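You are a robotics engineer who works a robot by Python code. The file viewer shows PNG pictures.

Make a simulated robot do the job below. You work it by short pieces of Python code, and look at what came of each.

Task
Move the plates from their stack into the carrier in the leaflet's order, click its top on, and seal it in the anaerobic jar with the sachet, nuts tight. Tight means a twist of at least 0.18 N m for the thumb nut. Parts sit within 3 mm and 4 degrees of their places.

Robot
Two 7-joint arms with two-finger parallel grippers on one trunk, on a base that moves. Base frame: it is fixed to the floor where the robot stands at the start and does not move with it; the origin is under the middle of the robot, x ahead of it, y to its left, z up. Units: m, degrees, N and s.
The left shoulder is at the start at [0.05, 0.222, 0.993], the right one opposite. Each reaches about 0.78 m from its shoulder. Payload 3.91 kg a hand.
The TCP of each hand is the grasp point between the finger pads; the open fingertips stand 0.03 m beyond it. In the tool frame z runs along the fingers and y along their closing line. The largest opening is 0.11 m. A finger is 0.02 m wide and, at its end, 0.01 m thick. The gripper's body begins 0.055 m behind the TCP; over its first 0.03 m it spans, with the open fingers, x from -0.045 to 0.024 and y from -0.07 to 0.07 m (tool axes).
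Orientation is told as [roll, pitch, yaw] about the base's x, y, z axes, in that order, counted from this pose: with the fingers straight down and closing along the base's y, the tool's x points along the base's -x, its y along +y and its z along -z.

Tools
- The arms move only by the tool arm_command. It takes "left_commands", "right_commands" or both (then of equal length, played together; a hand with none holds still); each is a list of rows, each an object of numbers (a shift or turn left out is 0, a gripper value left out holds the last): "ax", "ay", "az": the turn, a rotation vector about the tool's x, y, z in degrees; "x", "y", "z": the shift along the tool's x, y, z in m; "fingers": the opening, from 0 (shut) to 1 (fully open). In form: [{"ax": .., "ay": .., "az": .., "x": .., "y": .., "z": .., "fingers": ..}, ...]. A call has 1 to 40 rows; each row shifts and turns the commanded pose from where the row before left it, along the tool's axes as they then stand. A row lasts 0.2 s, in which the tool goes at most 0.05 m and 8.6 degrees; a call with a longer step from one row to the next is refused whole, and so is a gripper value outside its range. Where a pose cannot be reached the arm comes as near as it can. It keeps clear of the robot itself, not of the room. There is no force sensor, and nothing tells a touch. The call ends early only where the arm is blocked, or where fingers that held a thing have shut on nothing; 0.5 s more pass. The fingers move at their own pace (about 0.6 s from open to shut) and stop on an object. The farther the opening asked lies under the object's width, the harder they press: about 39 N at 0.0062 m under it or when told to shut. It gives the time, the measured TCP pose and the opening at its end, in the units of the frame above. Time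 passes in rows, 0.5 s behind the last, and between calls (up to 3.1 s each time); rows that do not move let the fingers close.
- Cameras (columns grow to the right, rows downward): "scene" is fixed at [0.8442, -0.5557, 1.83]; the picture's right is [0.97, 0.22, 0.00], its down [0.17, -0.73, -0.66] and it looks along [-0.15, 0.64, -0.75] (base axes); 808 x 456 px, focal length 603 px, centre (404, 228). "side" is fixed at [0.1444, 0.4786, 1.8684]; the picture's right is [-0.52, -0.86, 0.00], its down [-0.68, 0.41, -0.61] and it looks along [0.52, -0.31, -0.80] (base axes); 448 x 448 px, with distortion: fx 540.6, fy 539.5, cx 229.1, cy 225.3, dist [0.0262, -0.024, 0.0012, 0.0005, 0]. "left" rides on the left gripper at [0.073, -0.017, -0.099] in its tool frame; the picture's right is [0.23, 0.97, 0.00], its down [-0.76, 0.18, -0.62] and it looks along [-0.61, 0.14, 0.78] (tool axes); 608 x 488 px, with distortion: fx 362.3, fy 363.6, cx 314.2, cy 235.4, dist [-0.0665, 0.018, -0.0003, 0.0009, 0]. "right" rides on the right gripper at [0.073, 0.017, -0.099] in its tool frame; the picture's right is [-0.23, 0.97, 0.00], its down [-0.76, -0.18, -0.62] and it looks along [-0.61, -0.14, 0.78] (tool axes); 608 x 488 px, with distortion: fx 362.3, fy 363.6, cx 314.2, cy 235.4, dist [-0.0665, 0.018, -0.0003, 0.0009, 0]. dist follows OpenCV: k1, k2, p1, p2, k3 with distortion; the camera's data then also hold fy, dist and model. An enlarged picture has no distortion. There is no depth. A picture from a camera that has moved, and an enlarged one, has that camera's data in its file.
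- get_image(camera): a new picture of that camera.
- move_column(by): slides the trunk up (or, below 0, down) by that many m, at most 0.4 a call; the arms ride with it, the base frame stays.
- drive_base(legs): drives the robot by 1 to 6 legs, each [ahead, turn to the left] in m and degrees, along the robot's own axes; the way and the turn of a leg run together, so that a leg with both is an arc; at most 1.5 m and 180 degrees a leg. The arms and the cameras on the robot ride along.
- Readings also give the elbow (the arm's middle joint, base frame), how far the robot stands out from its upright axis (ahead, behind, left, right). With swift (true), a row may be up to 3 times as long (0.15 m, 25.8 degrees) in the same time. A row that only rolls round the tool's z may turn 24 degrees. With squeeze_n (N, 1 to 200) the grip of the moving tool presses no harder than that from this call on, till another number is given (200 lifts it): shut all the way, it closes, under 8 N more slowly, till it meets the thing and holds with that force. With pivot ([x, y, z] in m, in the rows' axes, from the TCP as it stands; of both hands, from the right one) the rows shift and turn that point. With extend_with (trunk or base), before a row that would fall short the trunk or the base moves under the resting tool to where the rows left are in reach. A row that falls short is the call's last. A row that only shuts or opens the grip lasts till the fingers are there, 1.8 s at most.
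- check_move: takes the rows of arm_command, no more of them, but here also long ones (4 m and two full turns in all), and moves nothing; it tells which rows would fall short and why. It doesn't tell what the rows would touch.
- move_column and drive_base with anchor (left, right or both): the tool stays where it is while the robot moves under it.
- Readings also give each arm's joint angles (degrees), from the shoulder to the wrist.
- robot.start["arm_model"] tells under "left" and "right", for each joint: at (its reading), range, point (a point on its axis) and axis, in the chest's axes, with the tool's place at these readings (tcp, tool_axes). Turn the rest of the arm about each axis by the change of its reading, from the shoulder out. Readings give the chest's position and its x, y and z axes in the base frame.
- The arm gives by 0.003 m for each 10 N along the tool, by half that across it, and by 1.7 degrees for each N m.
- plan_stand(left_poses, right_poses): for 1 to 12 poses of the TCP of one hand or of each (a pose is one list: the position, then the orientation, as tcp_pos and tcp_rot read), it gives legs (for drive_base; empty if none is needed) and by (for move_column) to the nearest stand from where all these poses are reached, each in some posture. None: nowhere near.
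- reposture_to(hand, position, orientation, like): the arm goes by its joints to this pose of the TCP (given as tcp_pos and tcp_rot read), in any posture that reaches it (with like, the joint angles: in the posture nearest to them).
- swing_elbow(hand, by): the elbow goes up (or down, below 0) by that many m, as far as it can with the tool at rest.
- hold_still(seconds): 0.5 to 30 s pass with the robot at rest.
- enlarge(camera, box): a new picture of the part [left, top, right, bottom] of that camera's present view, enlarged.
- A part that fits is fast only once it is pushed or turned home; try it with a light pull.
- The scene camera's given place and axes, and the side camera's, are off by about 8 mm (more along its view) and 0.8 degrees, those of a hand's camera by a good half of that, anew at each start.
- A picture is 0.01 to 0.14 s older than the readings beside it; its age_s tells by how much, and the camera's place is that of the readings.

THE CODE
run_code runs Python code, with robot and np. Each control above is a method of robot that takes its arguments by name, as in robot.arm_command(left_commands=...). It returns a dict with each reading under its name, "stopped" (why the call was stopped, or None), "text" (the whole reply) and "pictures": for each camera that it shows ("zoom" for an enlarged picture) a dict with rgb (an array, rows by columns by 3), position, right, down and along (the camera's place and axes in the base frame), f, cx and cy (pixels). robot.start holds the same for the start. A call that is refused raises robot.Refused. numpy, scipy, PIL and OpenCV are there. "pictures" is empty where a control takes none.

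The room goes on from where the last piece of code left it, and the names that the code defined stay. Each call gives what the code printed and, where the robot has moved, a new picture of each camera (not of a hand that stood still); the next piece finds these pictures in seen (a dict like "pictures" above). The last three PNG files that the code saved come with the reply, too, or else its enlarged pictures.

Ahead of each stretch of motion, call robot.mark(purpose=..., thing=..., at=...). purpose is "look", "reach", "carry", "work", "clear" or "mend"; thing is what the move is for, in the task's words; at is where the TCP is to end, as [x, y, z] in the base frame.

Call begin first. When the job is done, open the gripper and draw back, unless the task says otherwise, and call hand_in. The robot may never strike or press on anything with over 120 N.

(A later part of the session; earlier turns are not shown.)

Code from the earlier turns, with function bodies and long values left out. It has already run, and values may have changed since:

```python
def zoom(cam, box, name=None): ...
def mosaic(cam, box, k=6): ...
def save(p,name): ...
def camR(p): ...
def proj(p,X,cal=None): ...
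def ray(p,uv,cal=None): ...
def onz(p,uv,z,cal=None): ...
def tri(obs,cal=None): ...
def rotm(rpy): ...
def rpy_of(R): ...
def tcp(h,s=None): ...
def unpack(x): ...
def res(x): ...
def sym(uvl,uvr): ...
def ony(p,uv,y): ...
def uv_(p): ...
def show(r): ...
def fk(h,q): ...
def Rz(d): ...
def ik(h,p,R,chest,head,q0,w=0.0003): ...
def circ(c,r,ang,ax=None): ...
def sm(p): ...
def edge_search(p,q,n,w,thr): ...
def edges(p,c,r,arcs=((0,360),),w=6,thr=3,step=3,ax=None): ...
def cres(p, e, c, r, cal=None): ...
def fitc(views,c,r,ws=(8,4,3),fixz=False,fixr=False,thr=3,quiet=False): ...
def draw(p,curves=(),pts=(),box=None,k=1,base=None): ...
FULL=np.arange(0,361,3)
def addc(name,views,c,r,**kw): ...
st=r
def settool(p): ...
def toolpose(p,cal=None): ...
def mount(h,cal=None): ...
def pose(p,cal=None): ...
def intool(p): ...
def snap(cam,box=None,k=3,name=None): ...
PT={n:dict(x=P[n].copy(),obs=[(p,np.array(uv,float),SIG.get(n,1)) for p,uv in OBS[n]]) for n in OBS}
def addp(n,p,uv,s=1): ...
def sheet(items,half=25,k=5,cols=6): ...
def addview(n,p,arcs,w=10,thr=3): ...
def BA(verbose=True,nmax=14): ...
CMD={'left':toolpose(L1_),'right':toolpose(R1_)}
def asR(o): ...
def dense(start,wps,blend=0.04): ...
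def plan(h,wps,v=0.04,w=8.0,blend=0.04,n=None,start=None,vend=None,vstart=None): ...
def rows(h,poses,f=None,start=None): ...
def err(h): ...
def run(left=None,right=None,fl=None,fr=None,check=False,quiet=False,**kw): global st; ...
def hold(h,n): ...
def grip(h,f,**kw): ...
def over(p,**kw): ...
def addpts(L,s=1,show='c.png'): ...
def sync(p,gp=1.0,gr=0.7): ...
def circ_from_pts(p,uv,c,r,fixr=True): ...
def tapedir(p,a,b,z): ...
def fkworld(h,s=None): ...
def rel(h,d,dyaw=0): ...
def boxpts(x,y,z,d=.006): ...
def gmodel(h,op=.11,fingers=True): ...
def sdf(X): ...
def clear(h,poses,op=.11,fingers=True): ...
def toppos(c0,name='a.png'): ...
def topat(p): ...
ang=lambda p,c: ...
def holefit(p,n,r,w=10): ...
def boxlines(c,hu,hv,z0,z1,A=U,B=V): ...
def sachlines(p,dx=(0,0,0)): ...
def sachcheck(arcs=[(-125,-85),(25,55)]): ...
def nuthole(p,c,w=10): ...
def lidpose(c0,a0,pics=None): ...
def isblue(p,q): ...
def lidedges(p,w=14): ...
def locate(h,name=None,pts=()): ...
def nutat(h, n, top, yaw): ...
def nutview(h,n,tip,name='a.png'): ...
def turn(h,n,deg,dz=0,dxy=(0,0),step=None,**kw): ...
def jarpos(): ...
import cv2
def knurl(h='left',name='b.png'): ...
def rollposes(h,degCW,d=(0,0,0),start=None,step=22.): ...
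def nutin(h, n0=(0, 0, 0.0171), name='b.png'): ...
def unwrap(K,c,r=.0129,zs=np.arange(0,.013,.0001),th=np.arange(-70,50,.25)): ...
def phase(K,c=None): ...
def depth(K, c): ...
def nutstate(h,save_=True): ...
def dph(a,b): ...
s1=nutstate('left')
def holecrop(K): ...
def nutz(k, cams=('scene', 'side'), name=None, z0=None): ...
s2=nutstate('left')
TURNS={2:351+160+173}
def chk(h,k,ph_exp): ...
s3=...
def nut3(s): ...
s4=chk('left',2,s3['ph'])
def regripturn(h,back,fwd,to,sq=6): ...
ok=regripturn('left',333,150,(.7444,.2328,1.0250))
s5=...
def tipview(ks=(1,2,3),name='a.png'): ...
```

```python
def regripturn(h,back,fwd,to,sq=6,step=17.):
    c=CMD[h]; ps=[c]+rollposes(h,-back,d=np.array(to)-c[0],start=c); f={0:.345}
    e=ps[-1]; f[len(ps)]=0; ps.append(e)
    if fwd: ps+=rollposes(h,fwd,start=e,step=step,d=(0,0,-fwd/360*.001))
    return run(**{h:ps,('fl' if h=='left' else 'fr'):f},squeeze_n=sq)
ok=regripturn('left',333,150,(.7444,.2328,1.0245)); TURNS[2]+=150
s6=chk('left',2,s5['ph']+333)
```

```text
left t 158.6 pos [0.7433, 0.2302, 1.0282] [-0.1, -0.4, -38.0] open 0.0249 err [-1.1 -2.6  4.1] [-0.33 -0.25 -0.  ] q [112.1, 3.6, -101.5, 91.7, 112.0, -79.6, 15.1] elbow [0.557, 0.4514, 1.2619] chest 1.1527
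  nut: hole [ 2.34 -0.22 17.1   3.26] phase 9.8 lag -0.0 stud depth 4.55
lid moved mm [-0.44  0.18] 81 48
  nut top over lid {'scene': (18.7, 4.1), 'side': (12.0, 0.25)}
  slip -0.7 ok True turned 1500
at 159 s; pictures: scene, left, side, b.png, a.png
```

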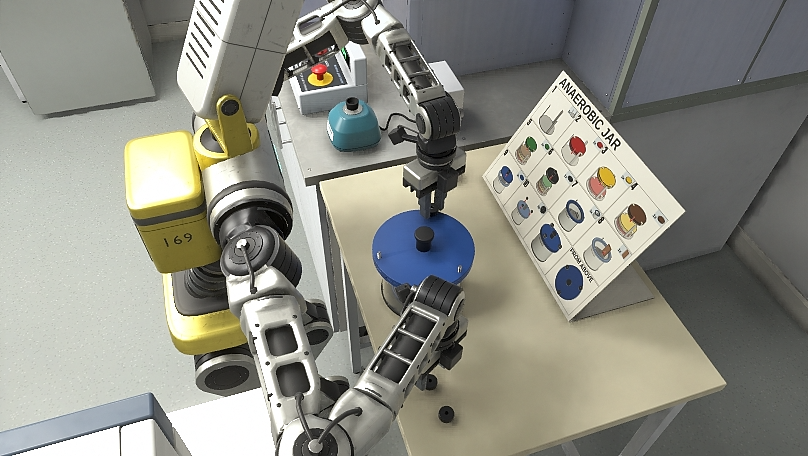

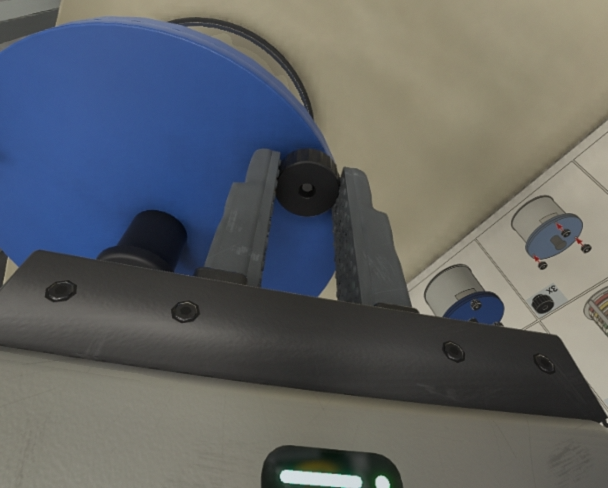

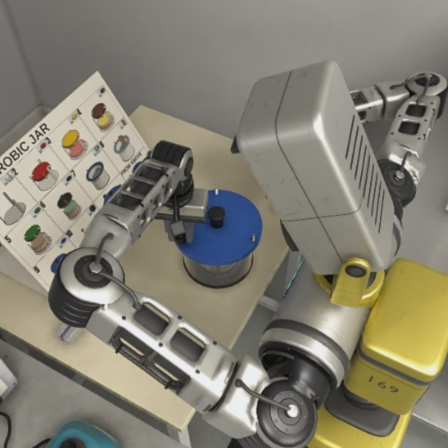

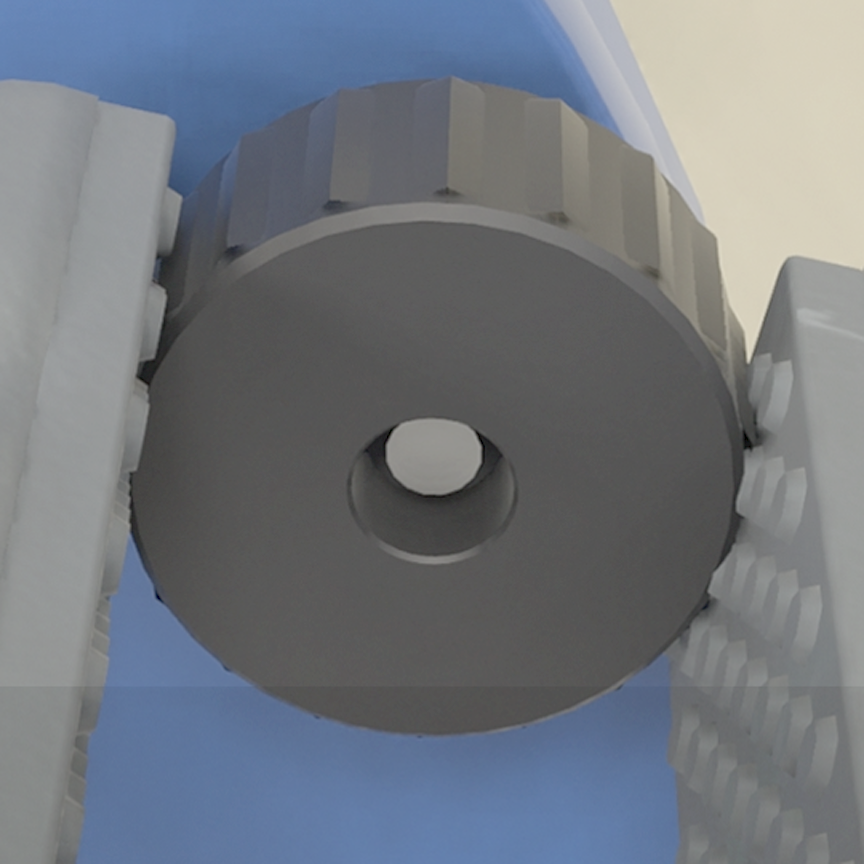

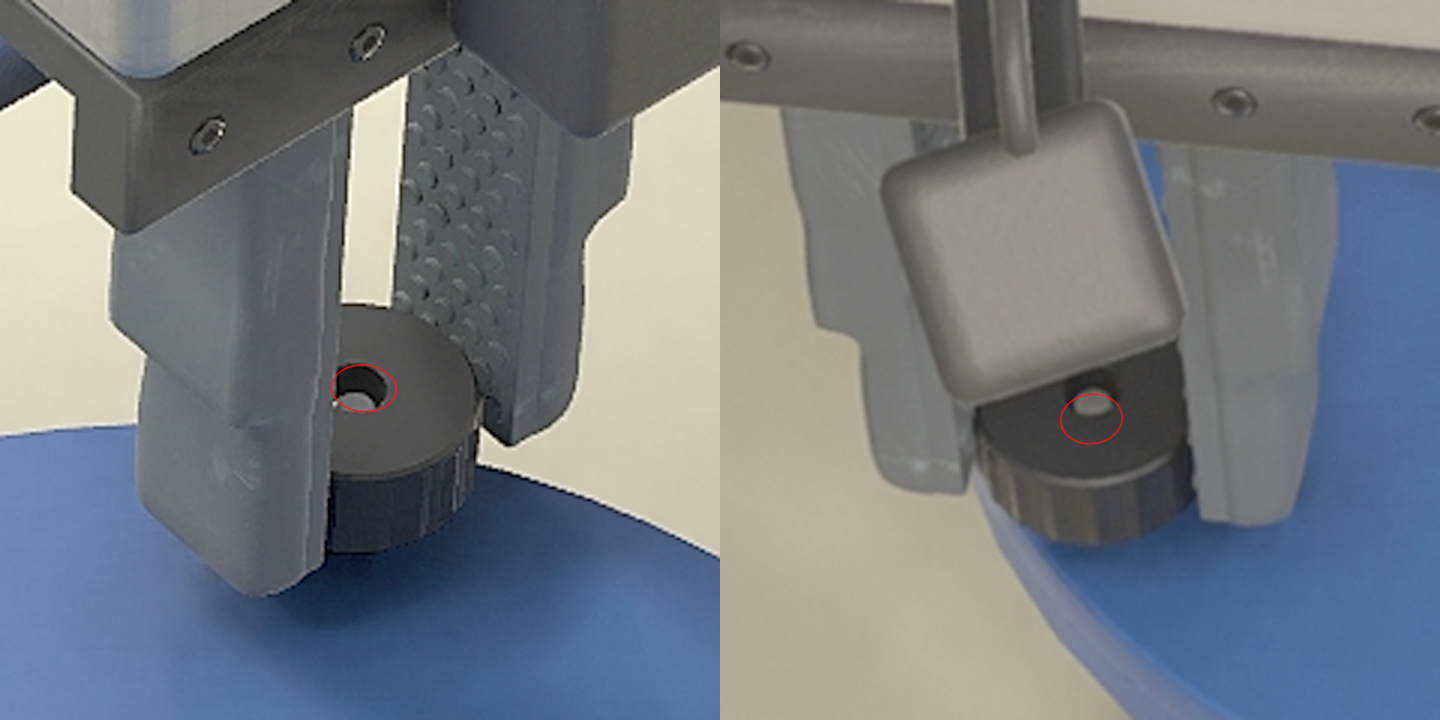

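```python
def yawnow(h):
    p=snap(h); a,R=toolpose(p); return p,a,R
def nip(h,k,deg,sq,s0,n=None,step=4.,dz=0):
    y0=err(h)[1][2]; j0=jarpos(); q0=st[h+'_joint angles'][6]
    n=np.array([0,0,.019]) if n is None else n
    N=int(np.ceil(deg/step)); ps=[CMD[h]]*(1 if sq!=SQ.get(h) else 0)+[nutat(h,n,(0,0,dz*(i+1)/N),-deg*(i+1)/N) for i in range(N)]
    SQ[h]=sq
    run(**{h:ps,('fl' if h=='left' else 'fr'):{0:0}},squeeze_n=sq); TURNS[k]+=deg
    s=nutstate(h); j=jarpos(); T=PT['tip%d'%k]['x'][:2]; a,b=j0-T,j-T
    s['jar']=-np.degrees(np.arctan2(a[0]*b[1]-a[1]*b[0],a@b)); s['slip']=dph(s['ph'],s0['ph']); s['z']=nutz(k,name='a.png')
    print(f"  asked {deg}  lag {y0:.2f}->{s['lag']:.2f}  slip {s['slip']:.1f}  jar turned CW {s['jar']:.2f}  J7 {st[h+'_joint angles'][6]-q0:.1f}"); return s
SQ={'left':6,'right':200}
s7=nip('left',2,8,14,s6)
```

```text
lid moved mm [-0.44  0.18] 81 48
left t 159.5 pos [0.7433, 0.2301, 1.028] [0.1, -0.3, -45.5] open 0.0244 err [-1.1 -2.7  3.9] [-0.15 -0.28  0.5 ] q [111.7, 3.4, -101.4, 91.6, 111.6, -79.7, 7.7] elbow [0.5559, 0.4484, 1.2611] chest 1.1529
  nut: hole [ 2.26 -0.18 17.1   3.27] phase 7.0 lag 0.5 stud depth 4.5
lid moved mm [-0.44  0.18] 80 50
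  nut top over lid {'scene': (18.7, 6.19), 'side': (17.7, 0.55)}
  asked 8  lag -0.00->0.50  slip -2.8  jar turned CW -0.00  J7 -7.4
at 160 s; pictures: scene, left, side, b.png, a.png
```

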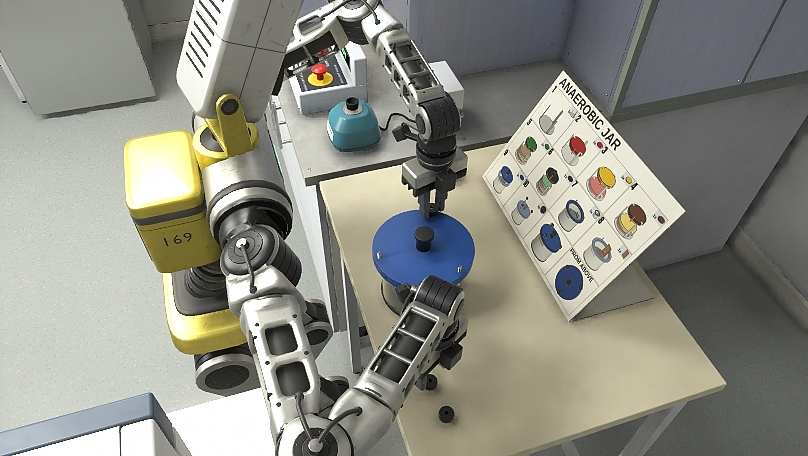

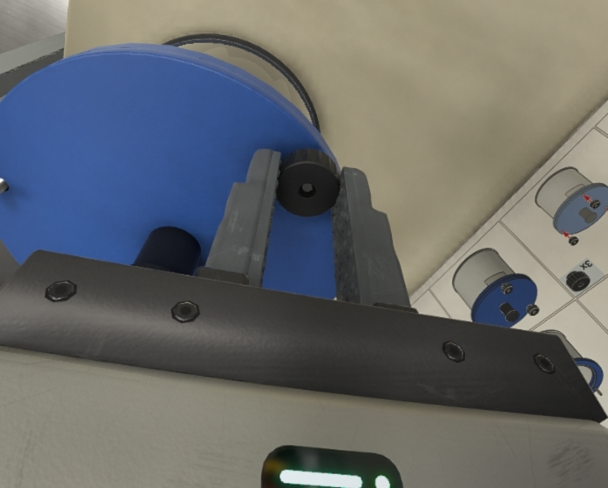

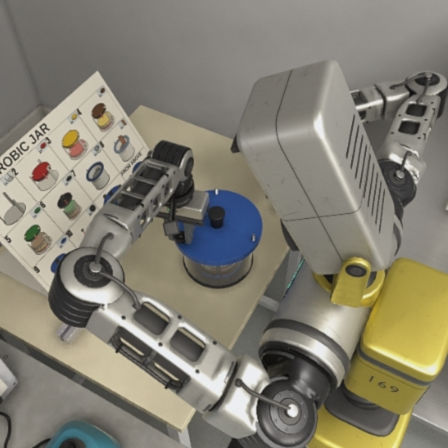

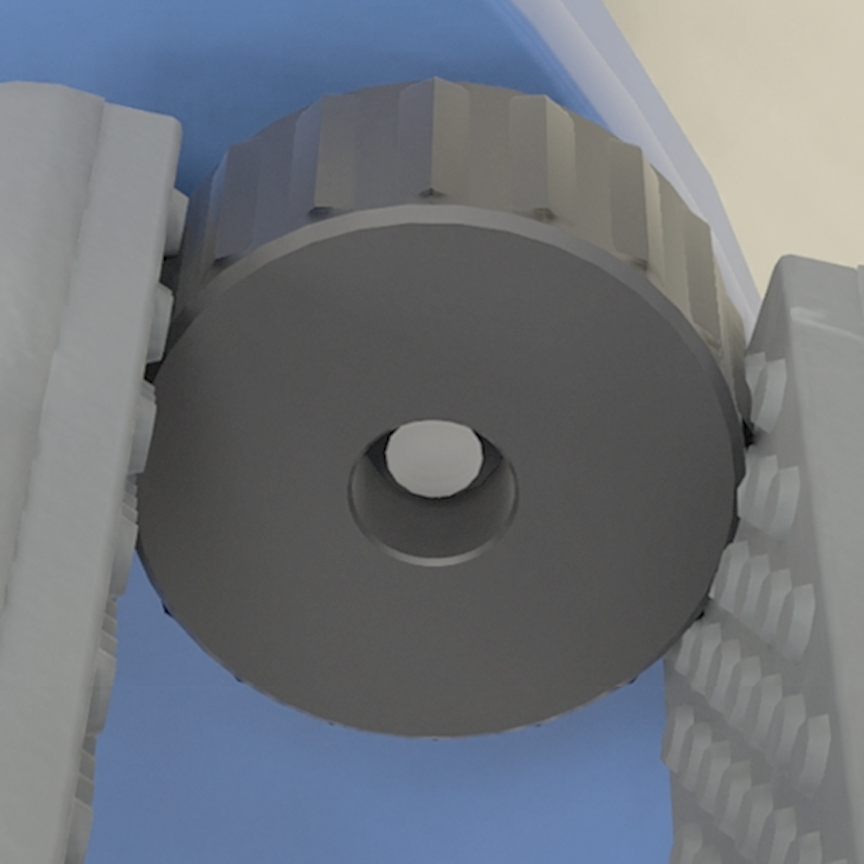

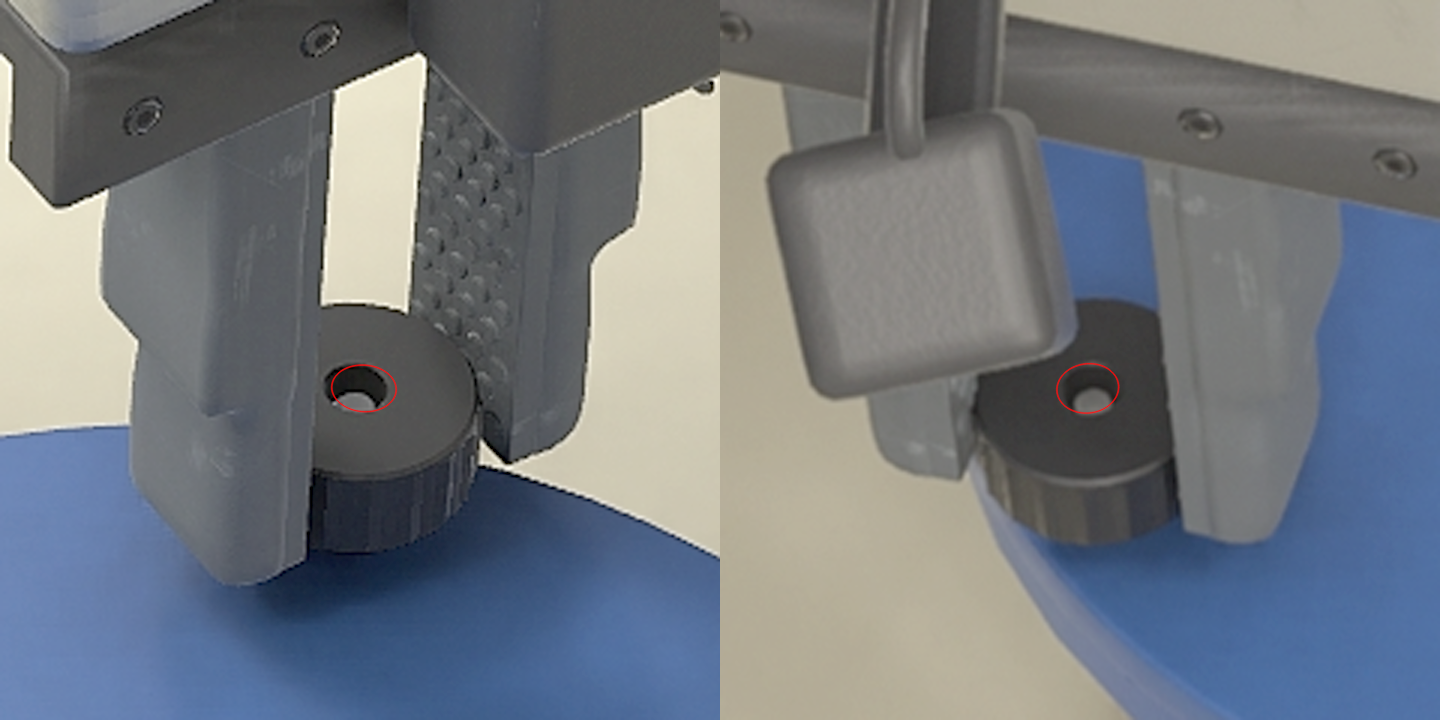

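```python
s8=nip('left',2,12,24,s7)
```

```text
lid moved mm [-0.44  0.18] 80 50
left t 160.6 pos [0.7432, 0.23, 1.0279] [0.1, -0.3, -57.5] open 0.024 err [-1.2 -2.8  3.8] [-0.2  -0.24  0.5 ] q [110.3, 3.7, -99.9, 91.7, 110.1, -81.1, -3.6] elbow [0.5555, 0.4519, 1.2554] chest 1.1529
  nut: hole [ 2.23 -0.18 17.1   3.28] phase 6.4 lag 0.5 stud depth 4.5
lid moved mm [-0.43  0.17] 78 55
  nut top over lid {'scene': (18.65, 6.42), 'side': (17.65, 1.01)}
  asked 12  lag 0.50->0.50  slip -0.6  jar turned CW -0.01  J7 -11.3
at 161 s; pictures: scene, left, side, b.png, a.png
```

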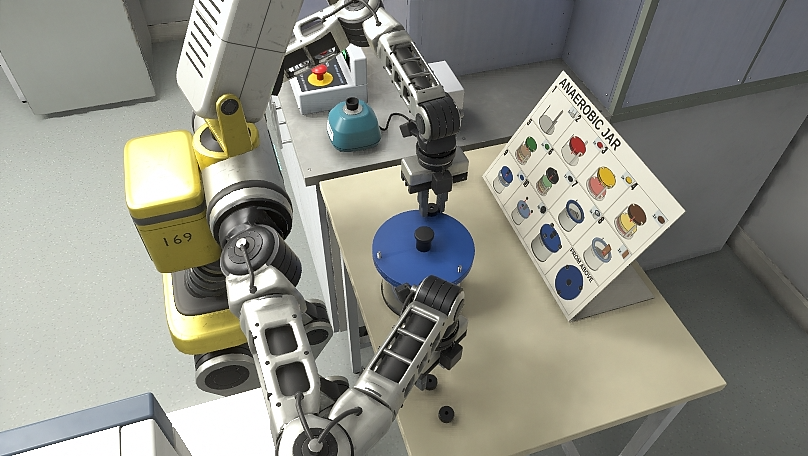

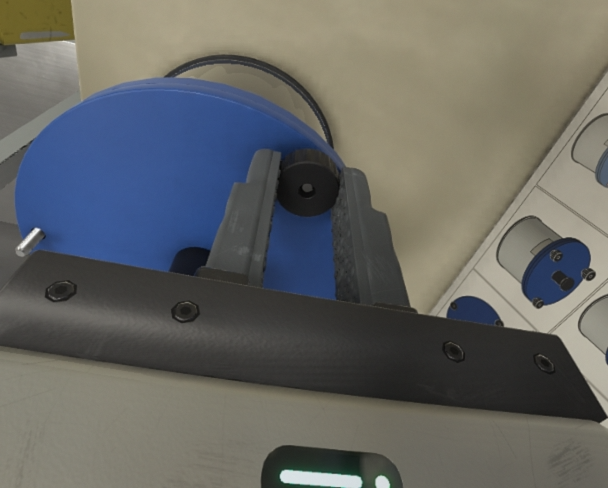

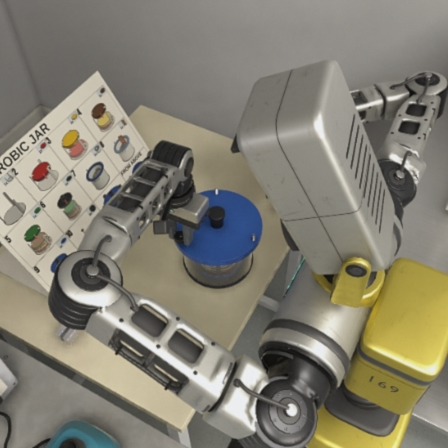

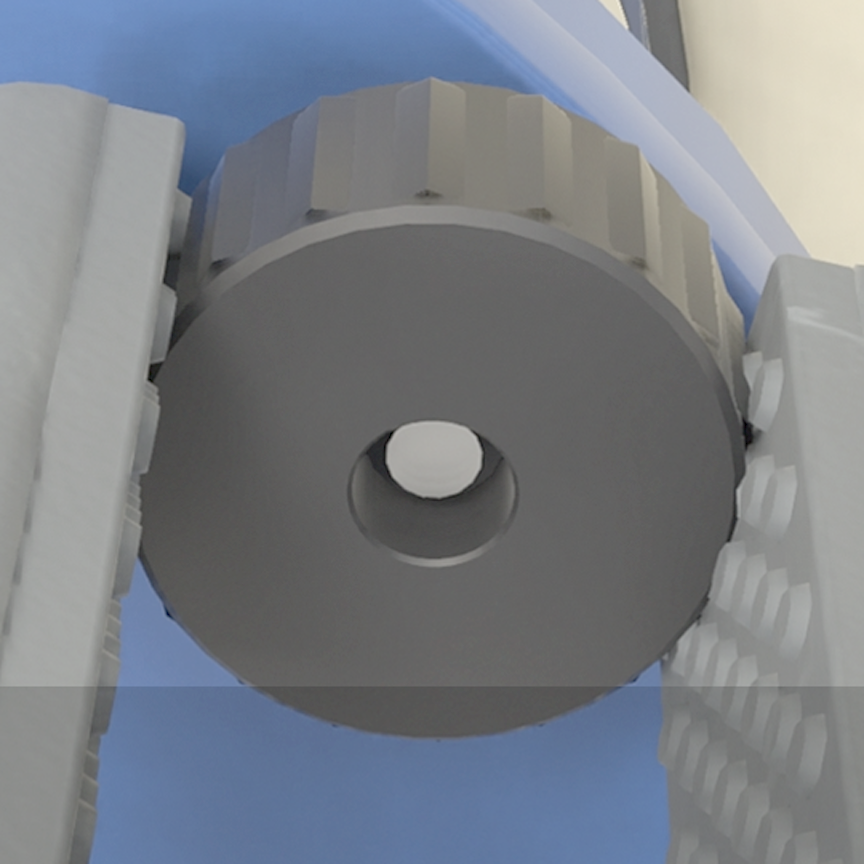

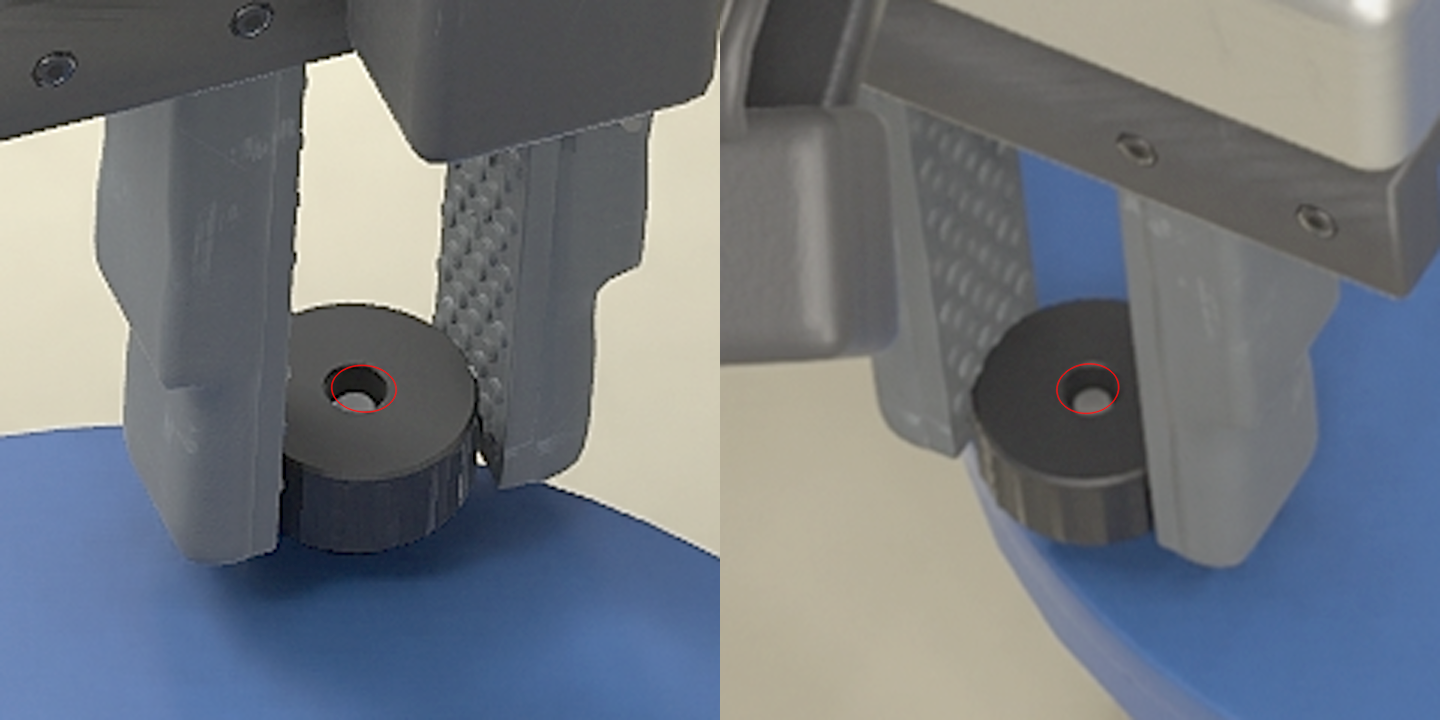

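```python
s=s8
for i in range(3):
    s=nip('left',2,14,24,s,step=5)
    if abs(s['slip'])>3 or abs(s['jar'])>.3 or s['lag']>1.0: break
s9=s
```

```text
lid moved mm [-0.43  0.18] 78 55
left t 161.6 pos [0.7431, 0.2299, 1.0278] [0.0, -0.2, -71.2] open 0.0241 err [-1.3 -2.9  3.7] [-0.19 -0.06  0.8 ] q [109.5, 3.8, -99.0, 91.5, 109.4, -82.0, -17.1] elbow [0.5581, 0.4554, 1.2508] chest 1.1537
  nut: hole [ 2.19 -0.16 17.1   3.28] phase 2.9 lag 0.8 stud depth 4.5
lid moved mm [-0.43  0.17] 78 54
  nut top over lid {'scene': (18.65, 6.34), 'side': (17.7, 0.83)}
  asked 14  lag 0.50->0.80  slip -3.5  jar turned CW 0.00  J7 -13.5
at 162 s; pictures: scene, left, side, b.png, a.png
```

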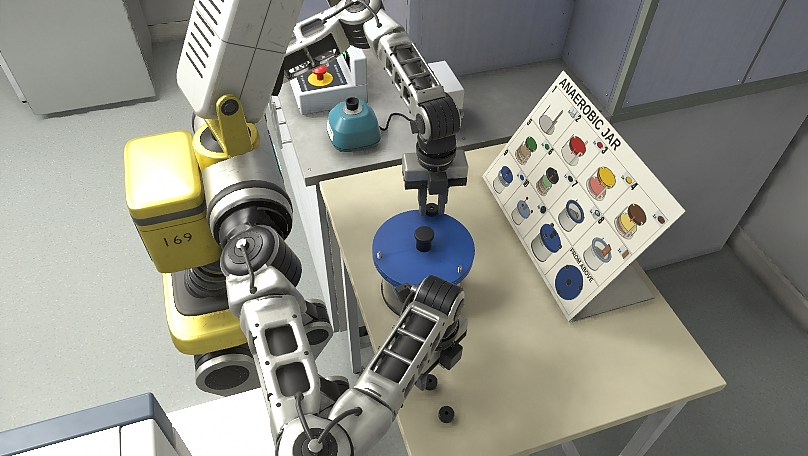

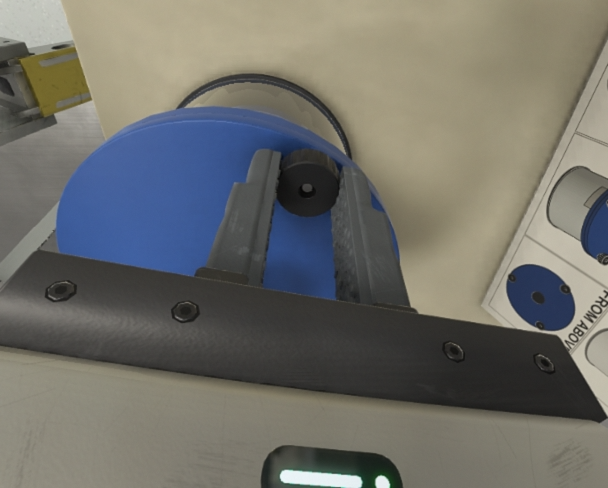

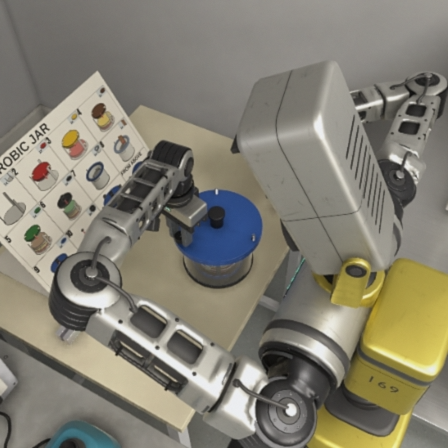

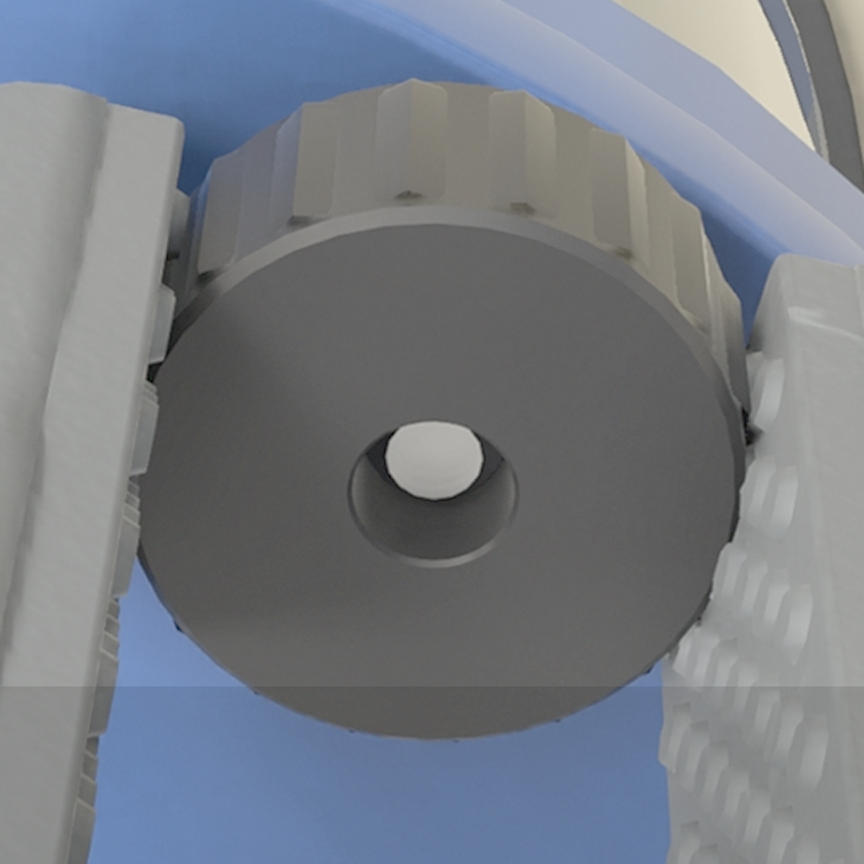

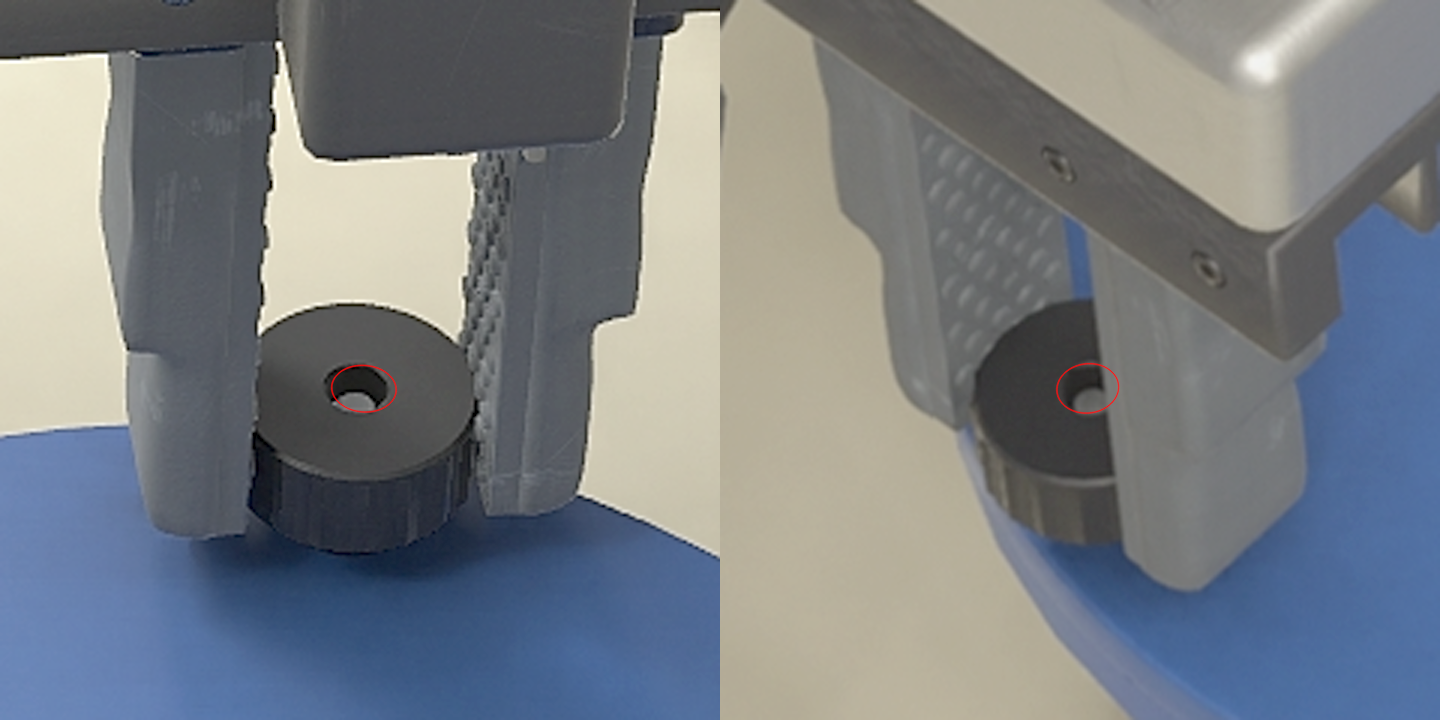

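```python
s10=nip('left',2,14,200,s9,step=5)
W0=snap('left',[470,150,608,340],k=4)
```

```text
lid moved mm [-0.43  0.18] 78 54
left t 162.8 pos [0.743, 0.2303, 1.0278] [0.1, -0.4, -85.3] open 0.024 err [-1.4 -2.5  3.7] [-0.39 -0.13  0.7 ] q [107.9, 4.2, -97.2, 91.6, 107.9, -83.5, -30.8] elbow [0.5579, 0.4575, 1.2445] chest 1.1537
  nut: hole [ 1.89 -0.14 17.1   3.27] phase 1.1 lag 0.7 stud depth 4.55
lid moved mm [-0.43  0.18] 78 54
  nut top over lid {'scene': (18.65, 6.32), 'side': (23.7, 0.35)}
  asked 14  lag 0.80->0.70  slip -1.8  jar turned CW -0.00  J7 -13.7
at 163 s; pictures: scene, left, side, b.png, a.png
```

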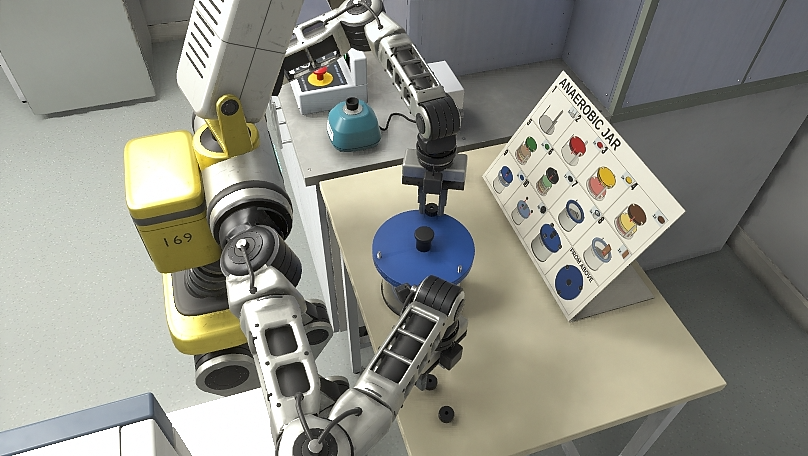

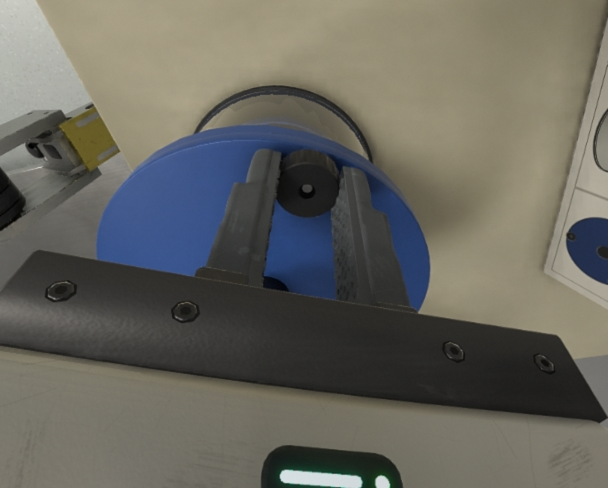

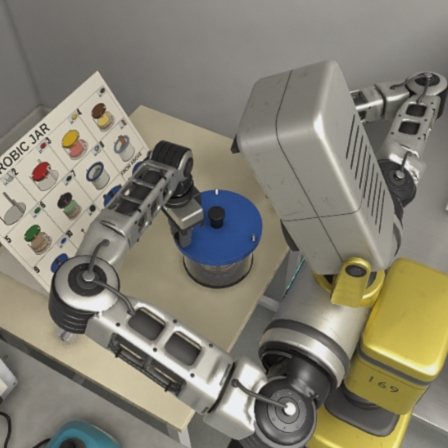

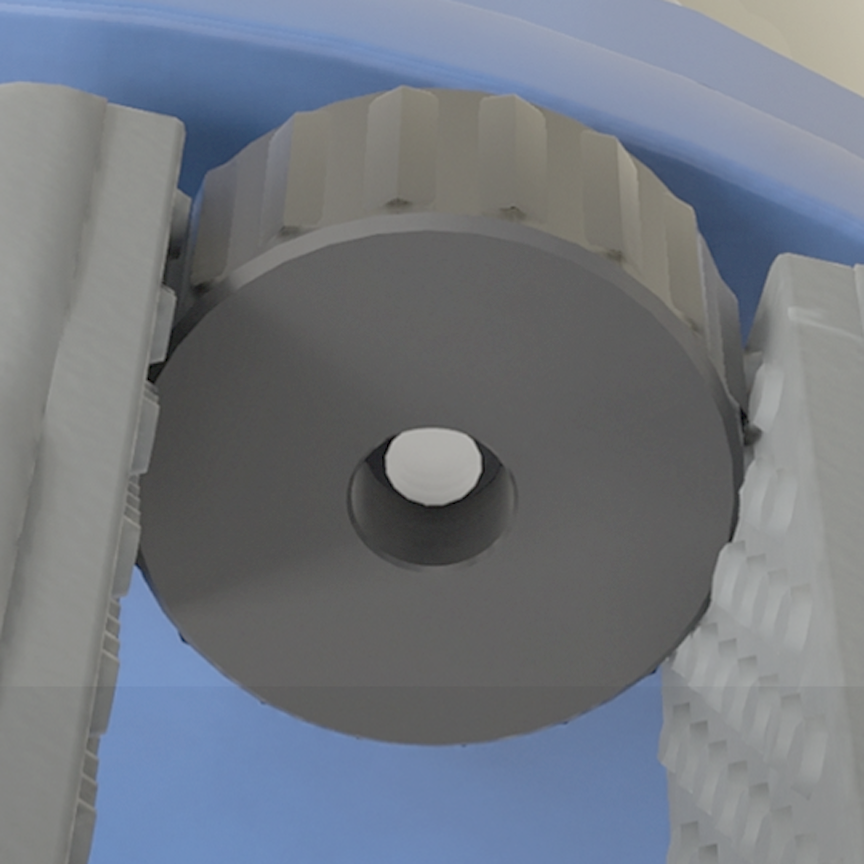

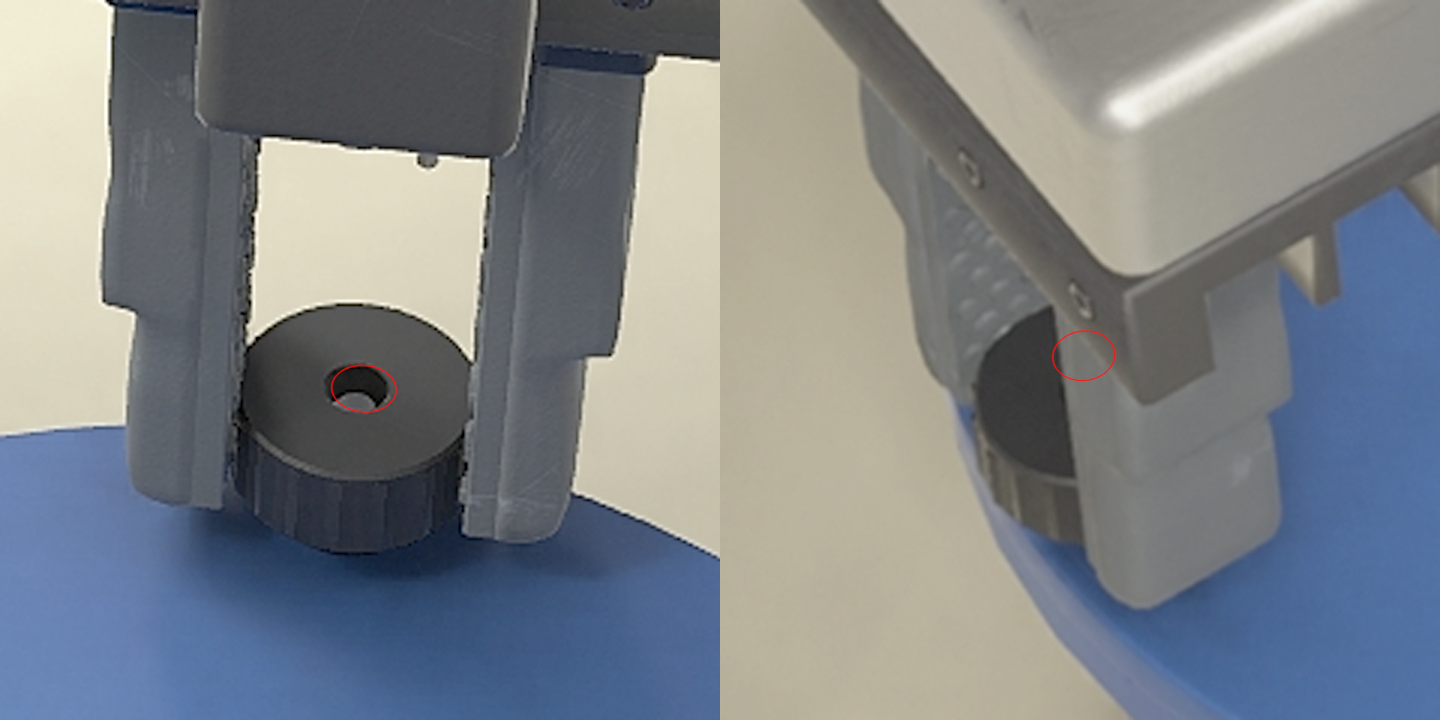

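```python
s=s10; HS=[]
for i in range(3):
    s=nip('left',2,14,200,s,step=5); HS.append(s)
    sl=(-s['slip']+2)%20-2
    if sl>7 or abs(s['jar'])>.3 or s['lag']>1.2: break
s11=s
```

```text
lid moved mm [-0.43  0.18] 78 54
left t 163.8 pos [0.7426, 0.2316, 1.0272] [0.1, 0.0, -99.5] open 0.0248 err [-1.8 -1.2  3.1] [-0.02 -0.1   0.5 ] q [107.3, 3.9, -96.8, 91.4, 107.1, -84.4, -44.8] elbow [0.5614, 0.4558, 1.2404] chest 1.1535
  nut: hole [ 1.44 -0.1  17.1   3.47] phase 7.0 lag 0.5 stud depth 4.75
lid moved mm [-0.44  0.18] 78 54
  nut top over lid {'scene': (18.65, 6.46), 'side': (23.55, 1.46)}
  asked 14  lag 0.70->0.50  slip 5.9  jar turned CW 0.00  J7 -14.0
at 164 s; pictures: scene, left, side, b.png, a.png
```

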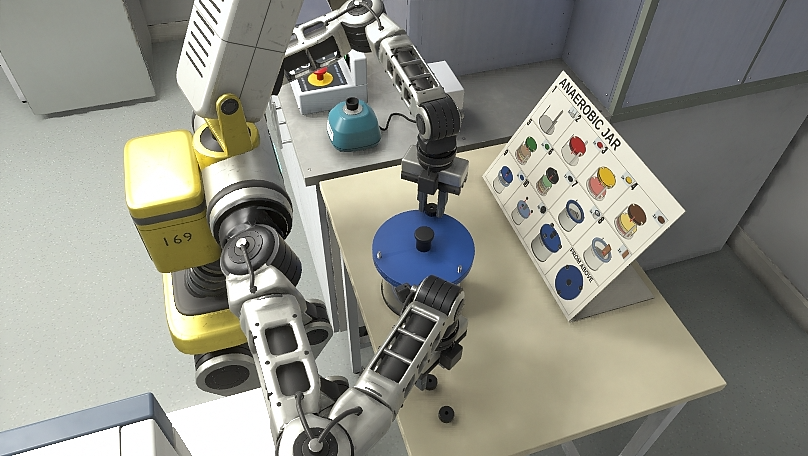

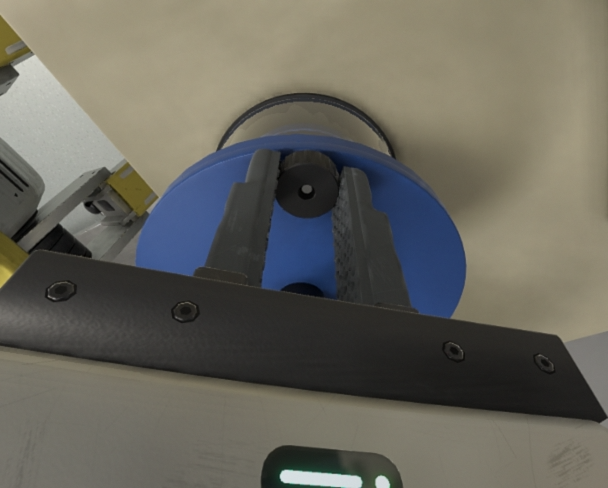

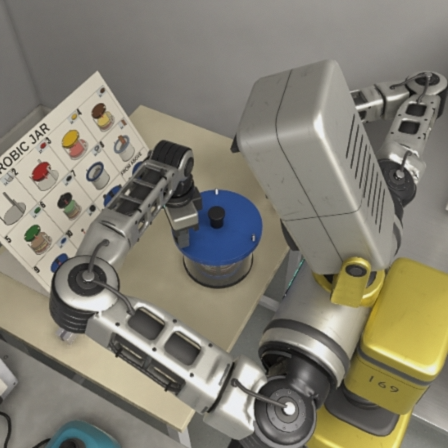

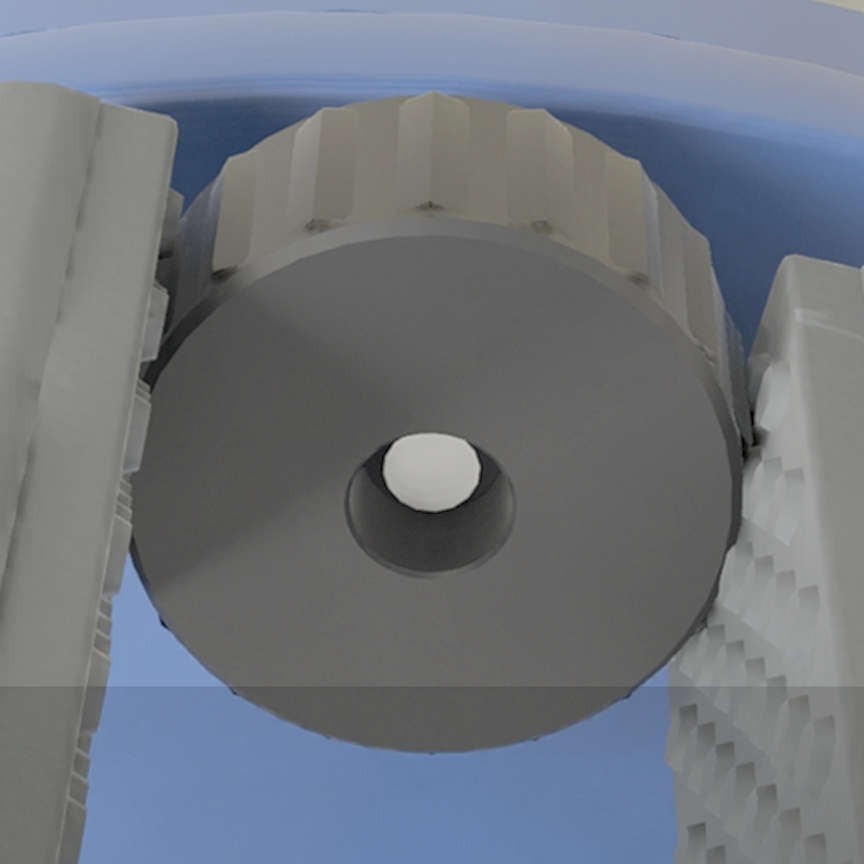

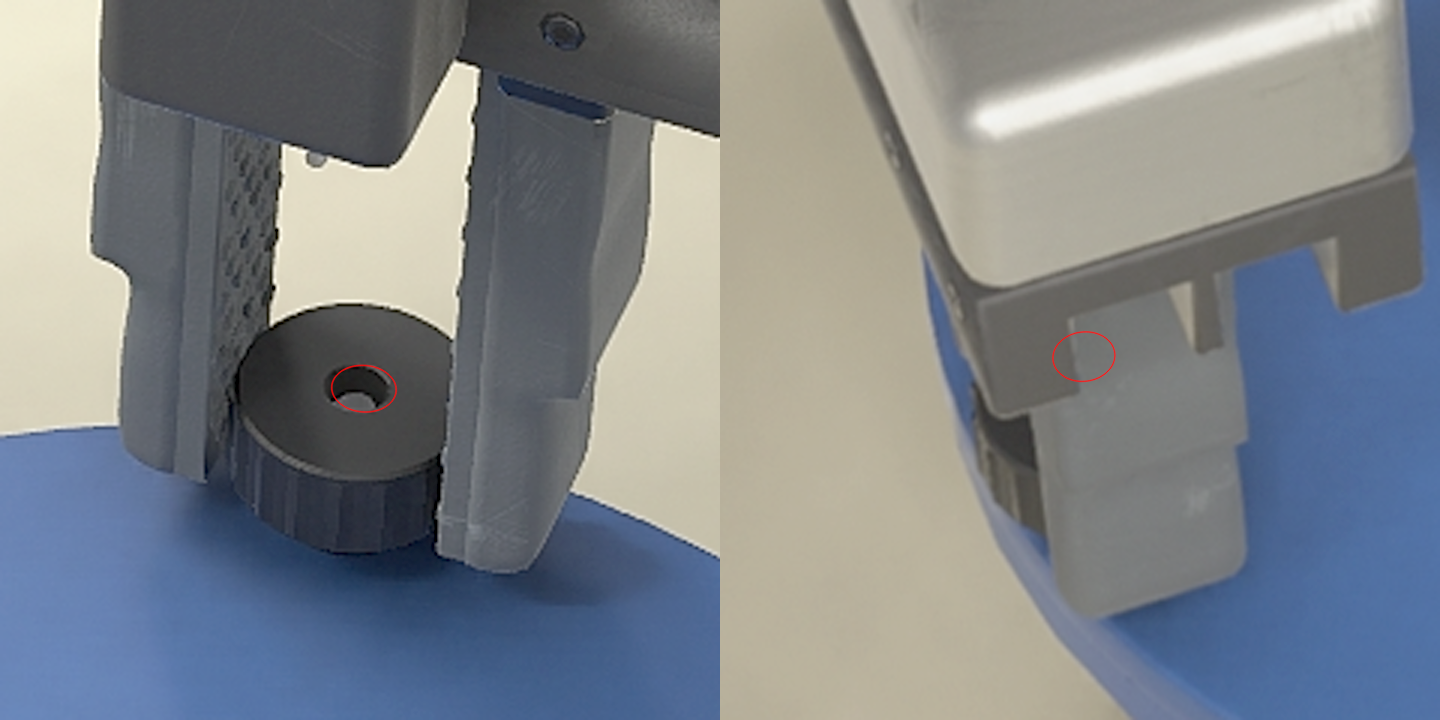

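```python
def camdelta(A,B,mask):
    # turn of the tool (about the vertical) between two hand pictures, from far features
    ga,gb=[cv2.cvtColor(x['rgb'],cv2.COLOR_RGB2GRAY) for x in (A,B)]
    p0=cv2.goodFeaturesToTrack(ga,300,.02,6,mask=mask); p1,okk,_=cv2.calcOpticalFlowPyrLK(ga,gb,p0,None,winSize=(21,21))
    return p0[okk[:,0]==1,0],p1[okk[:,0]==1,0]
BOXG=[398,145,472,222]
A0=snap('left'); G0=snap('scene',BOXG,k=6)
grip('left',.30)
print(st['text'][:600])
A1=snap('left'); G1=snap('scene',BOXG,k=6)
s12=nutstate('left')
save(np.hstack([A0['rgb'],A1['rgb']]),'a.png')
```

```text
left t 164.4 pos [0.7418, 0.2311, 1.0252] [-0.1, 0.0, -100.1] open 0.0327 err [-2.6 -1.7  1.1] [ 0.02  0.1  -0.1 ] q [107.1, 4.0, -96.8, 91.5, 107.0, -84.3, -45.3] elbow [0.5601, 0.456, 1.2389] chest 1.1534
t: 164.4
left_tcp_pos: [0.7418, 0.2311, 1.0252]
left_tcp_rot: [-0.1, 0.0, -100.1]
left_opening: 0.0327
left_joint angles: [107.1, 4.0, -96.8, 91.5, 107.0, -84.3, -45.3]
left_elbow: [0.5601, 0.456, 1.2389]
right_tcp_pos: [0.8009, -0.0547, 0.9298]
right_tcp_rot: [0.1, 0.1, -30.0]
right_opening: 0.0457
right_joint angles: [109.3, 92.6, -116.8, 135.5, -96.0, 85.3, -75.8]
right_elbow: [0.703, -0.3277, 1.145]
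left joints allow a turn about the tool's z of: [130.0, -250.0]
trunk travel left (down, up): [-0.395, 0.088]
robot x, y, heading: [0.3879, 0.0903, 30.9]
stands out: [0.435, 0.293, 0.293, 0.584
  nut: hole [ 0.72  0.19 17.1   3.5 ] phase 6.4 lag -0.1 stud depth 4.75
at 164 s; pictures: scene, left, side, b.png
```

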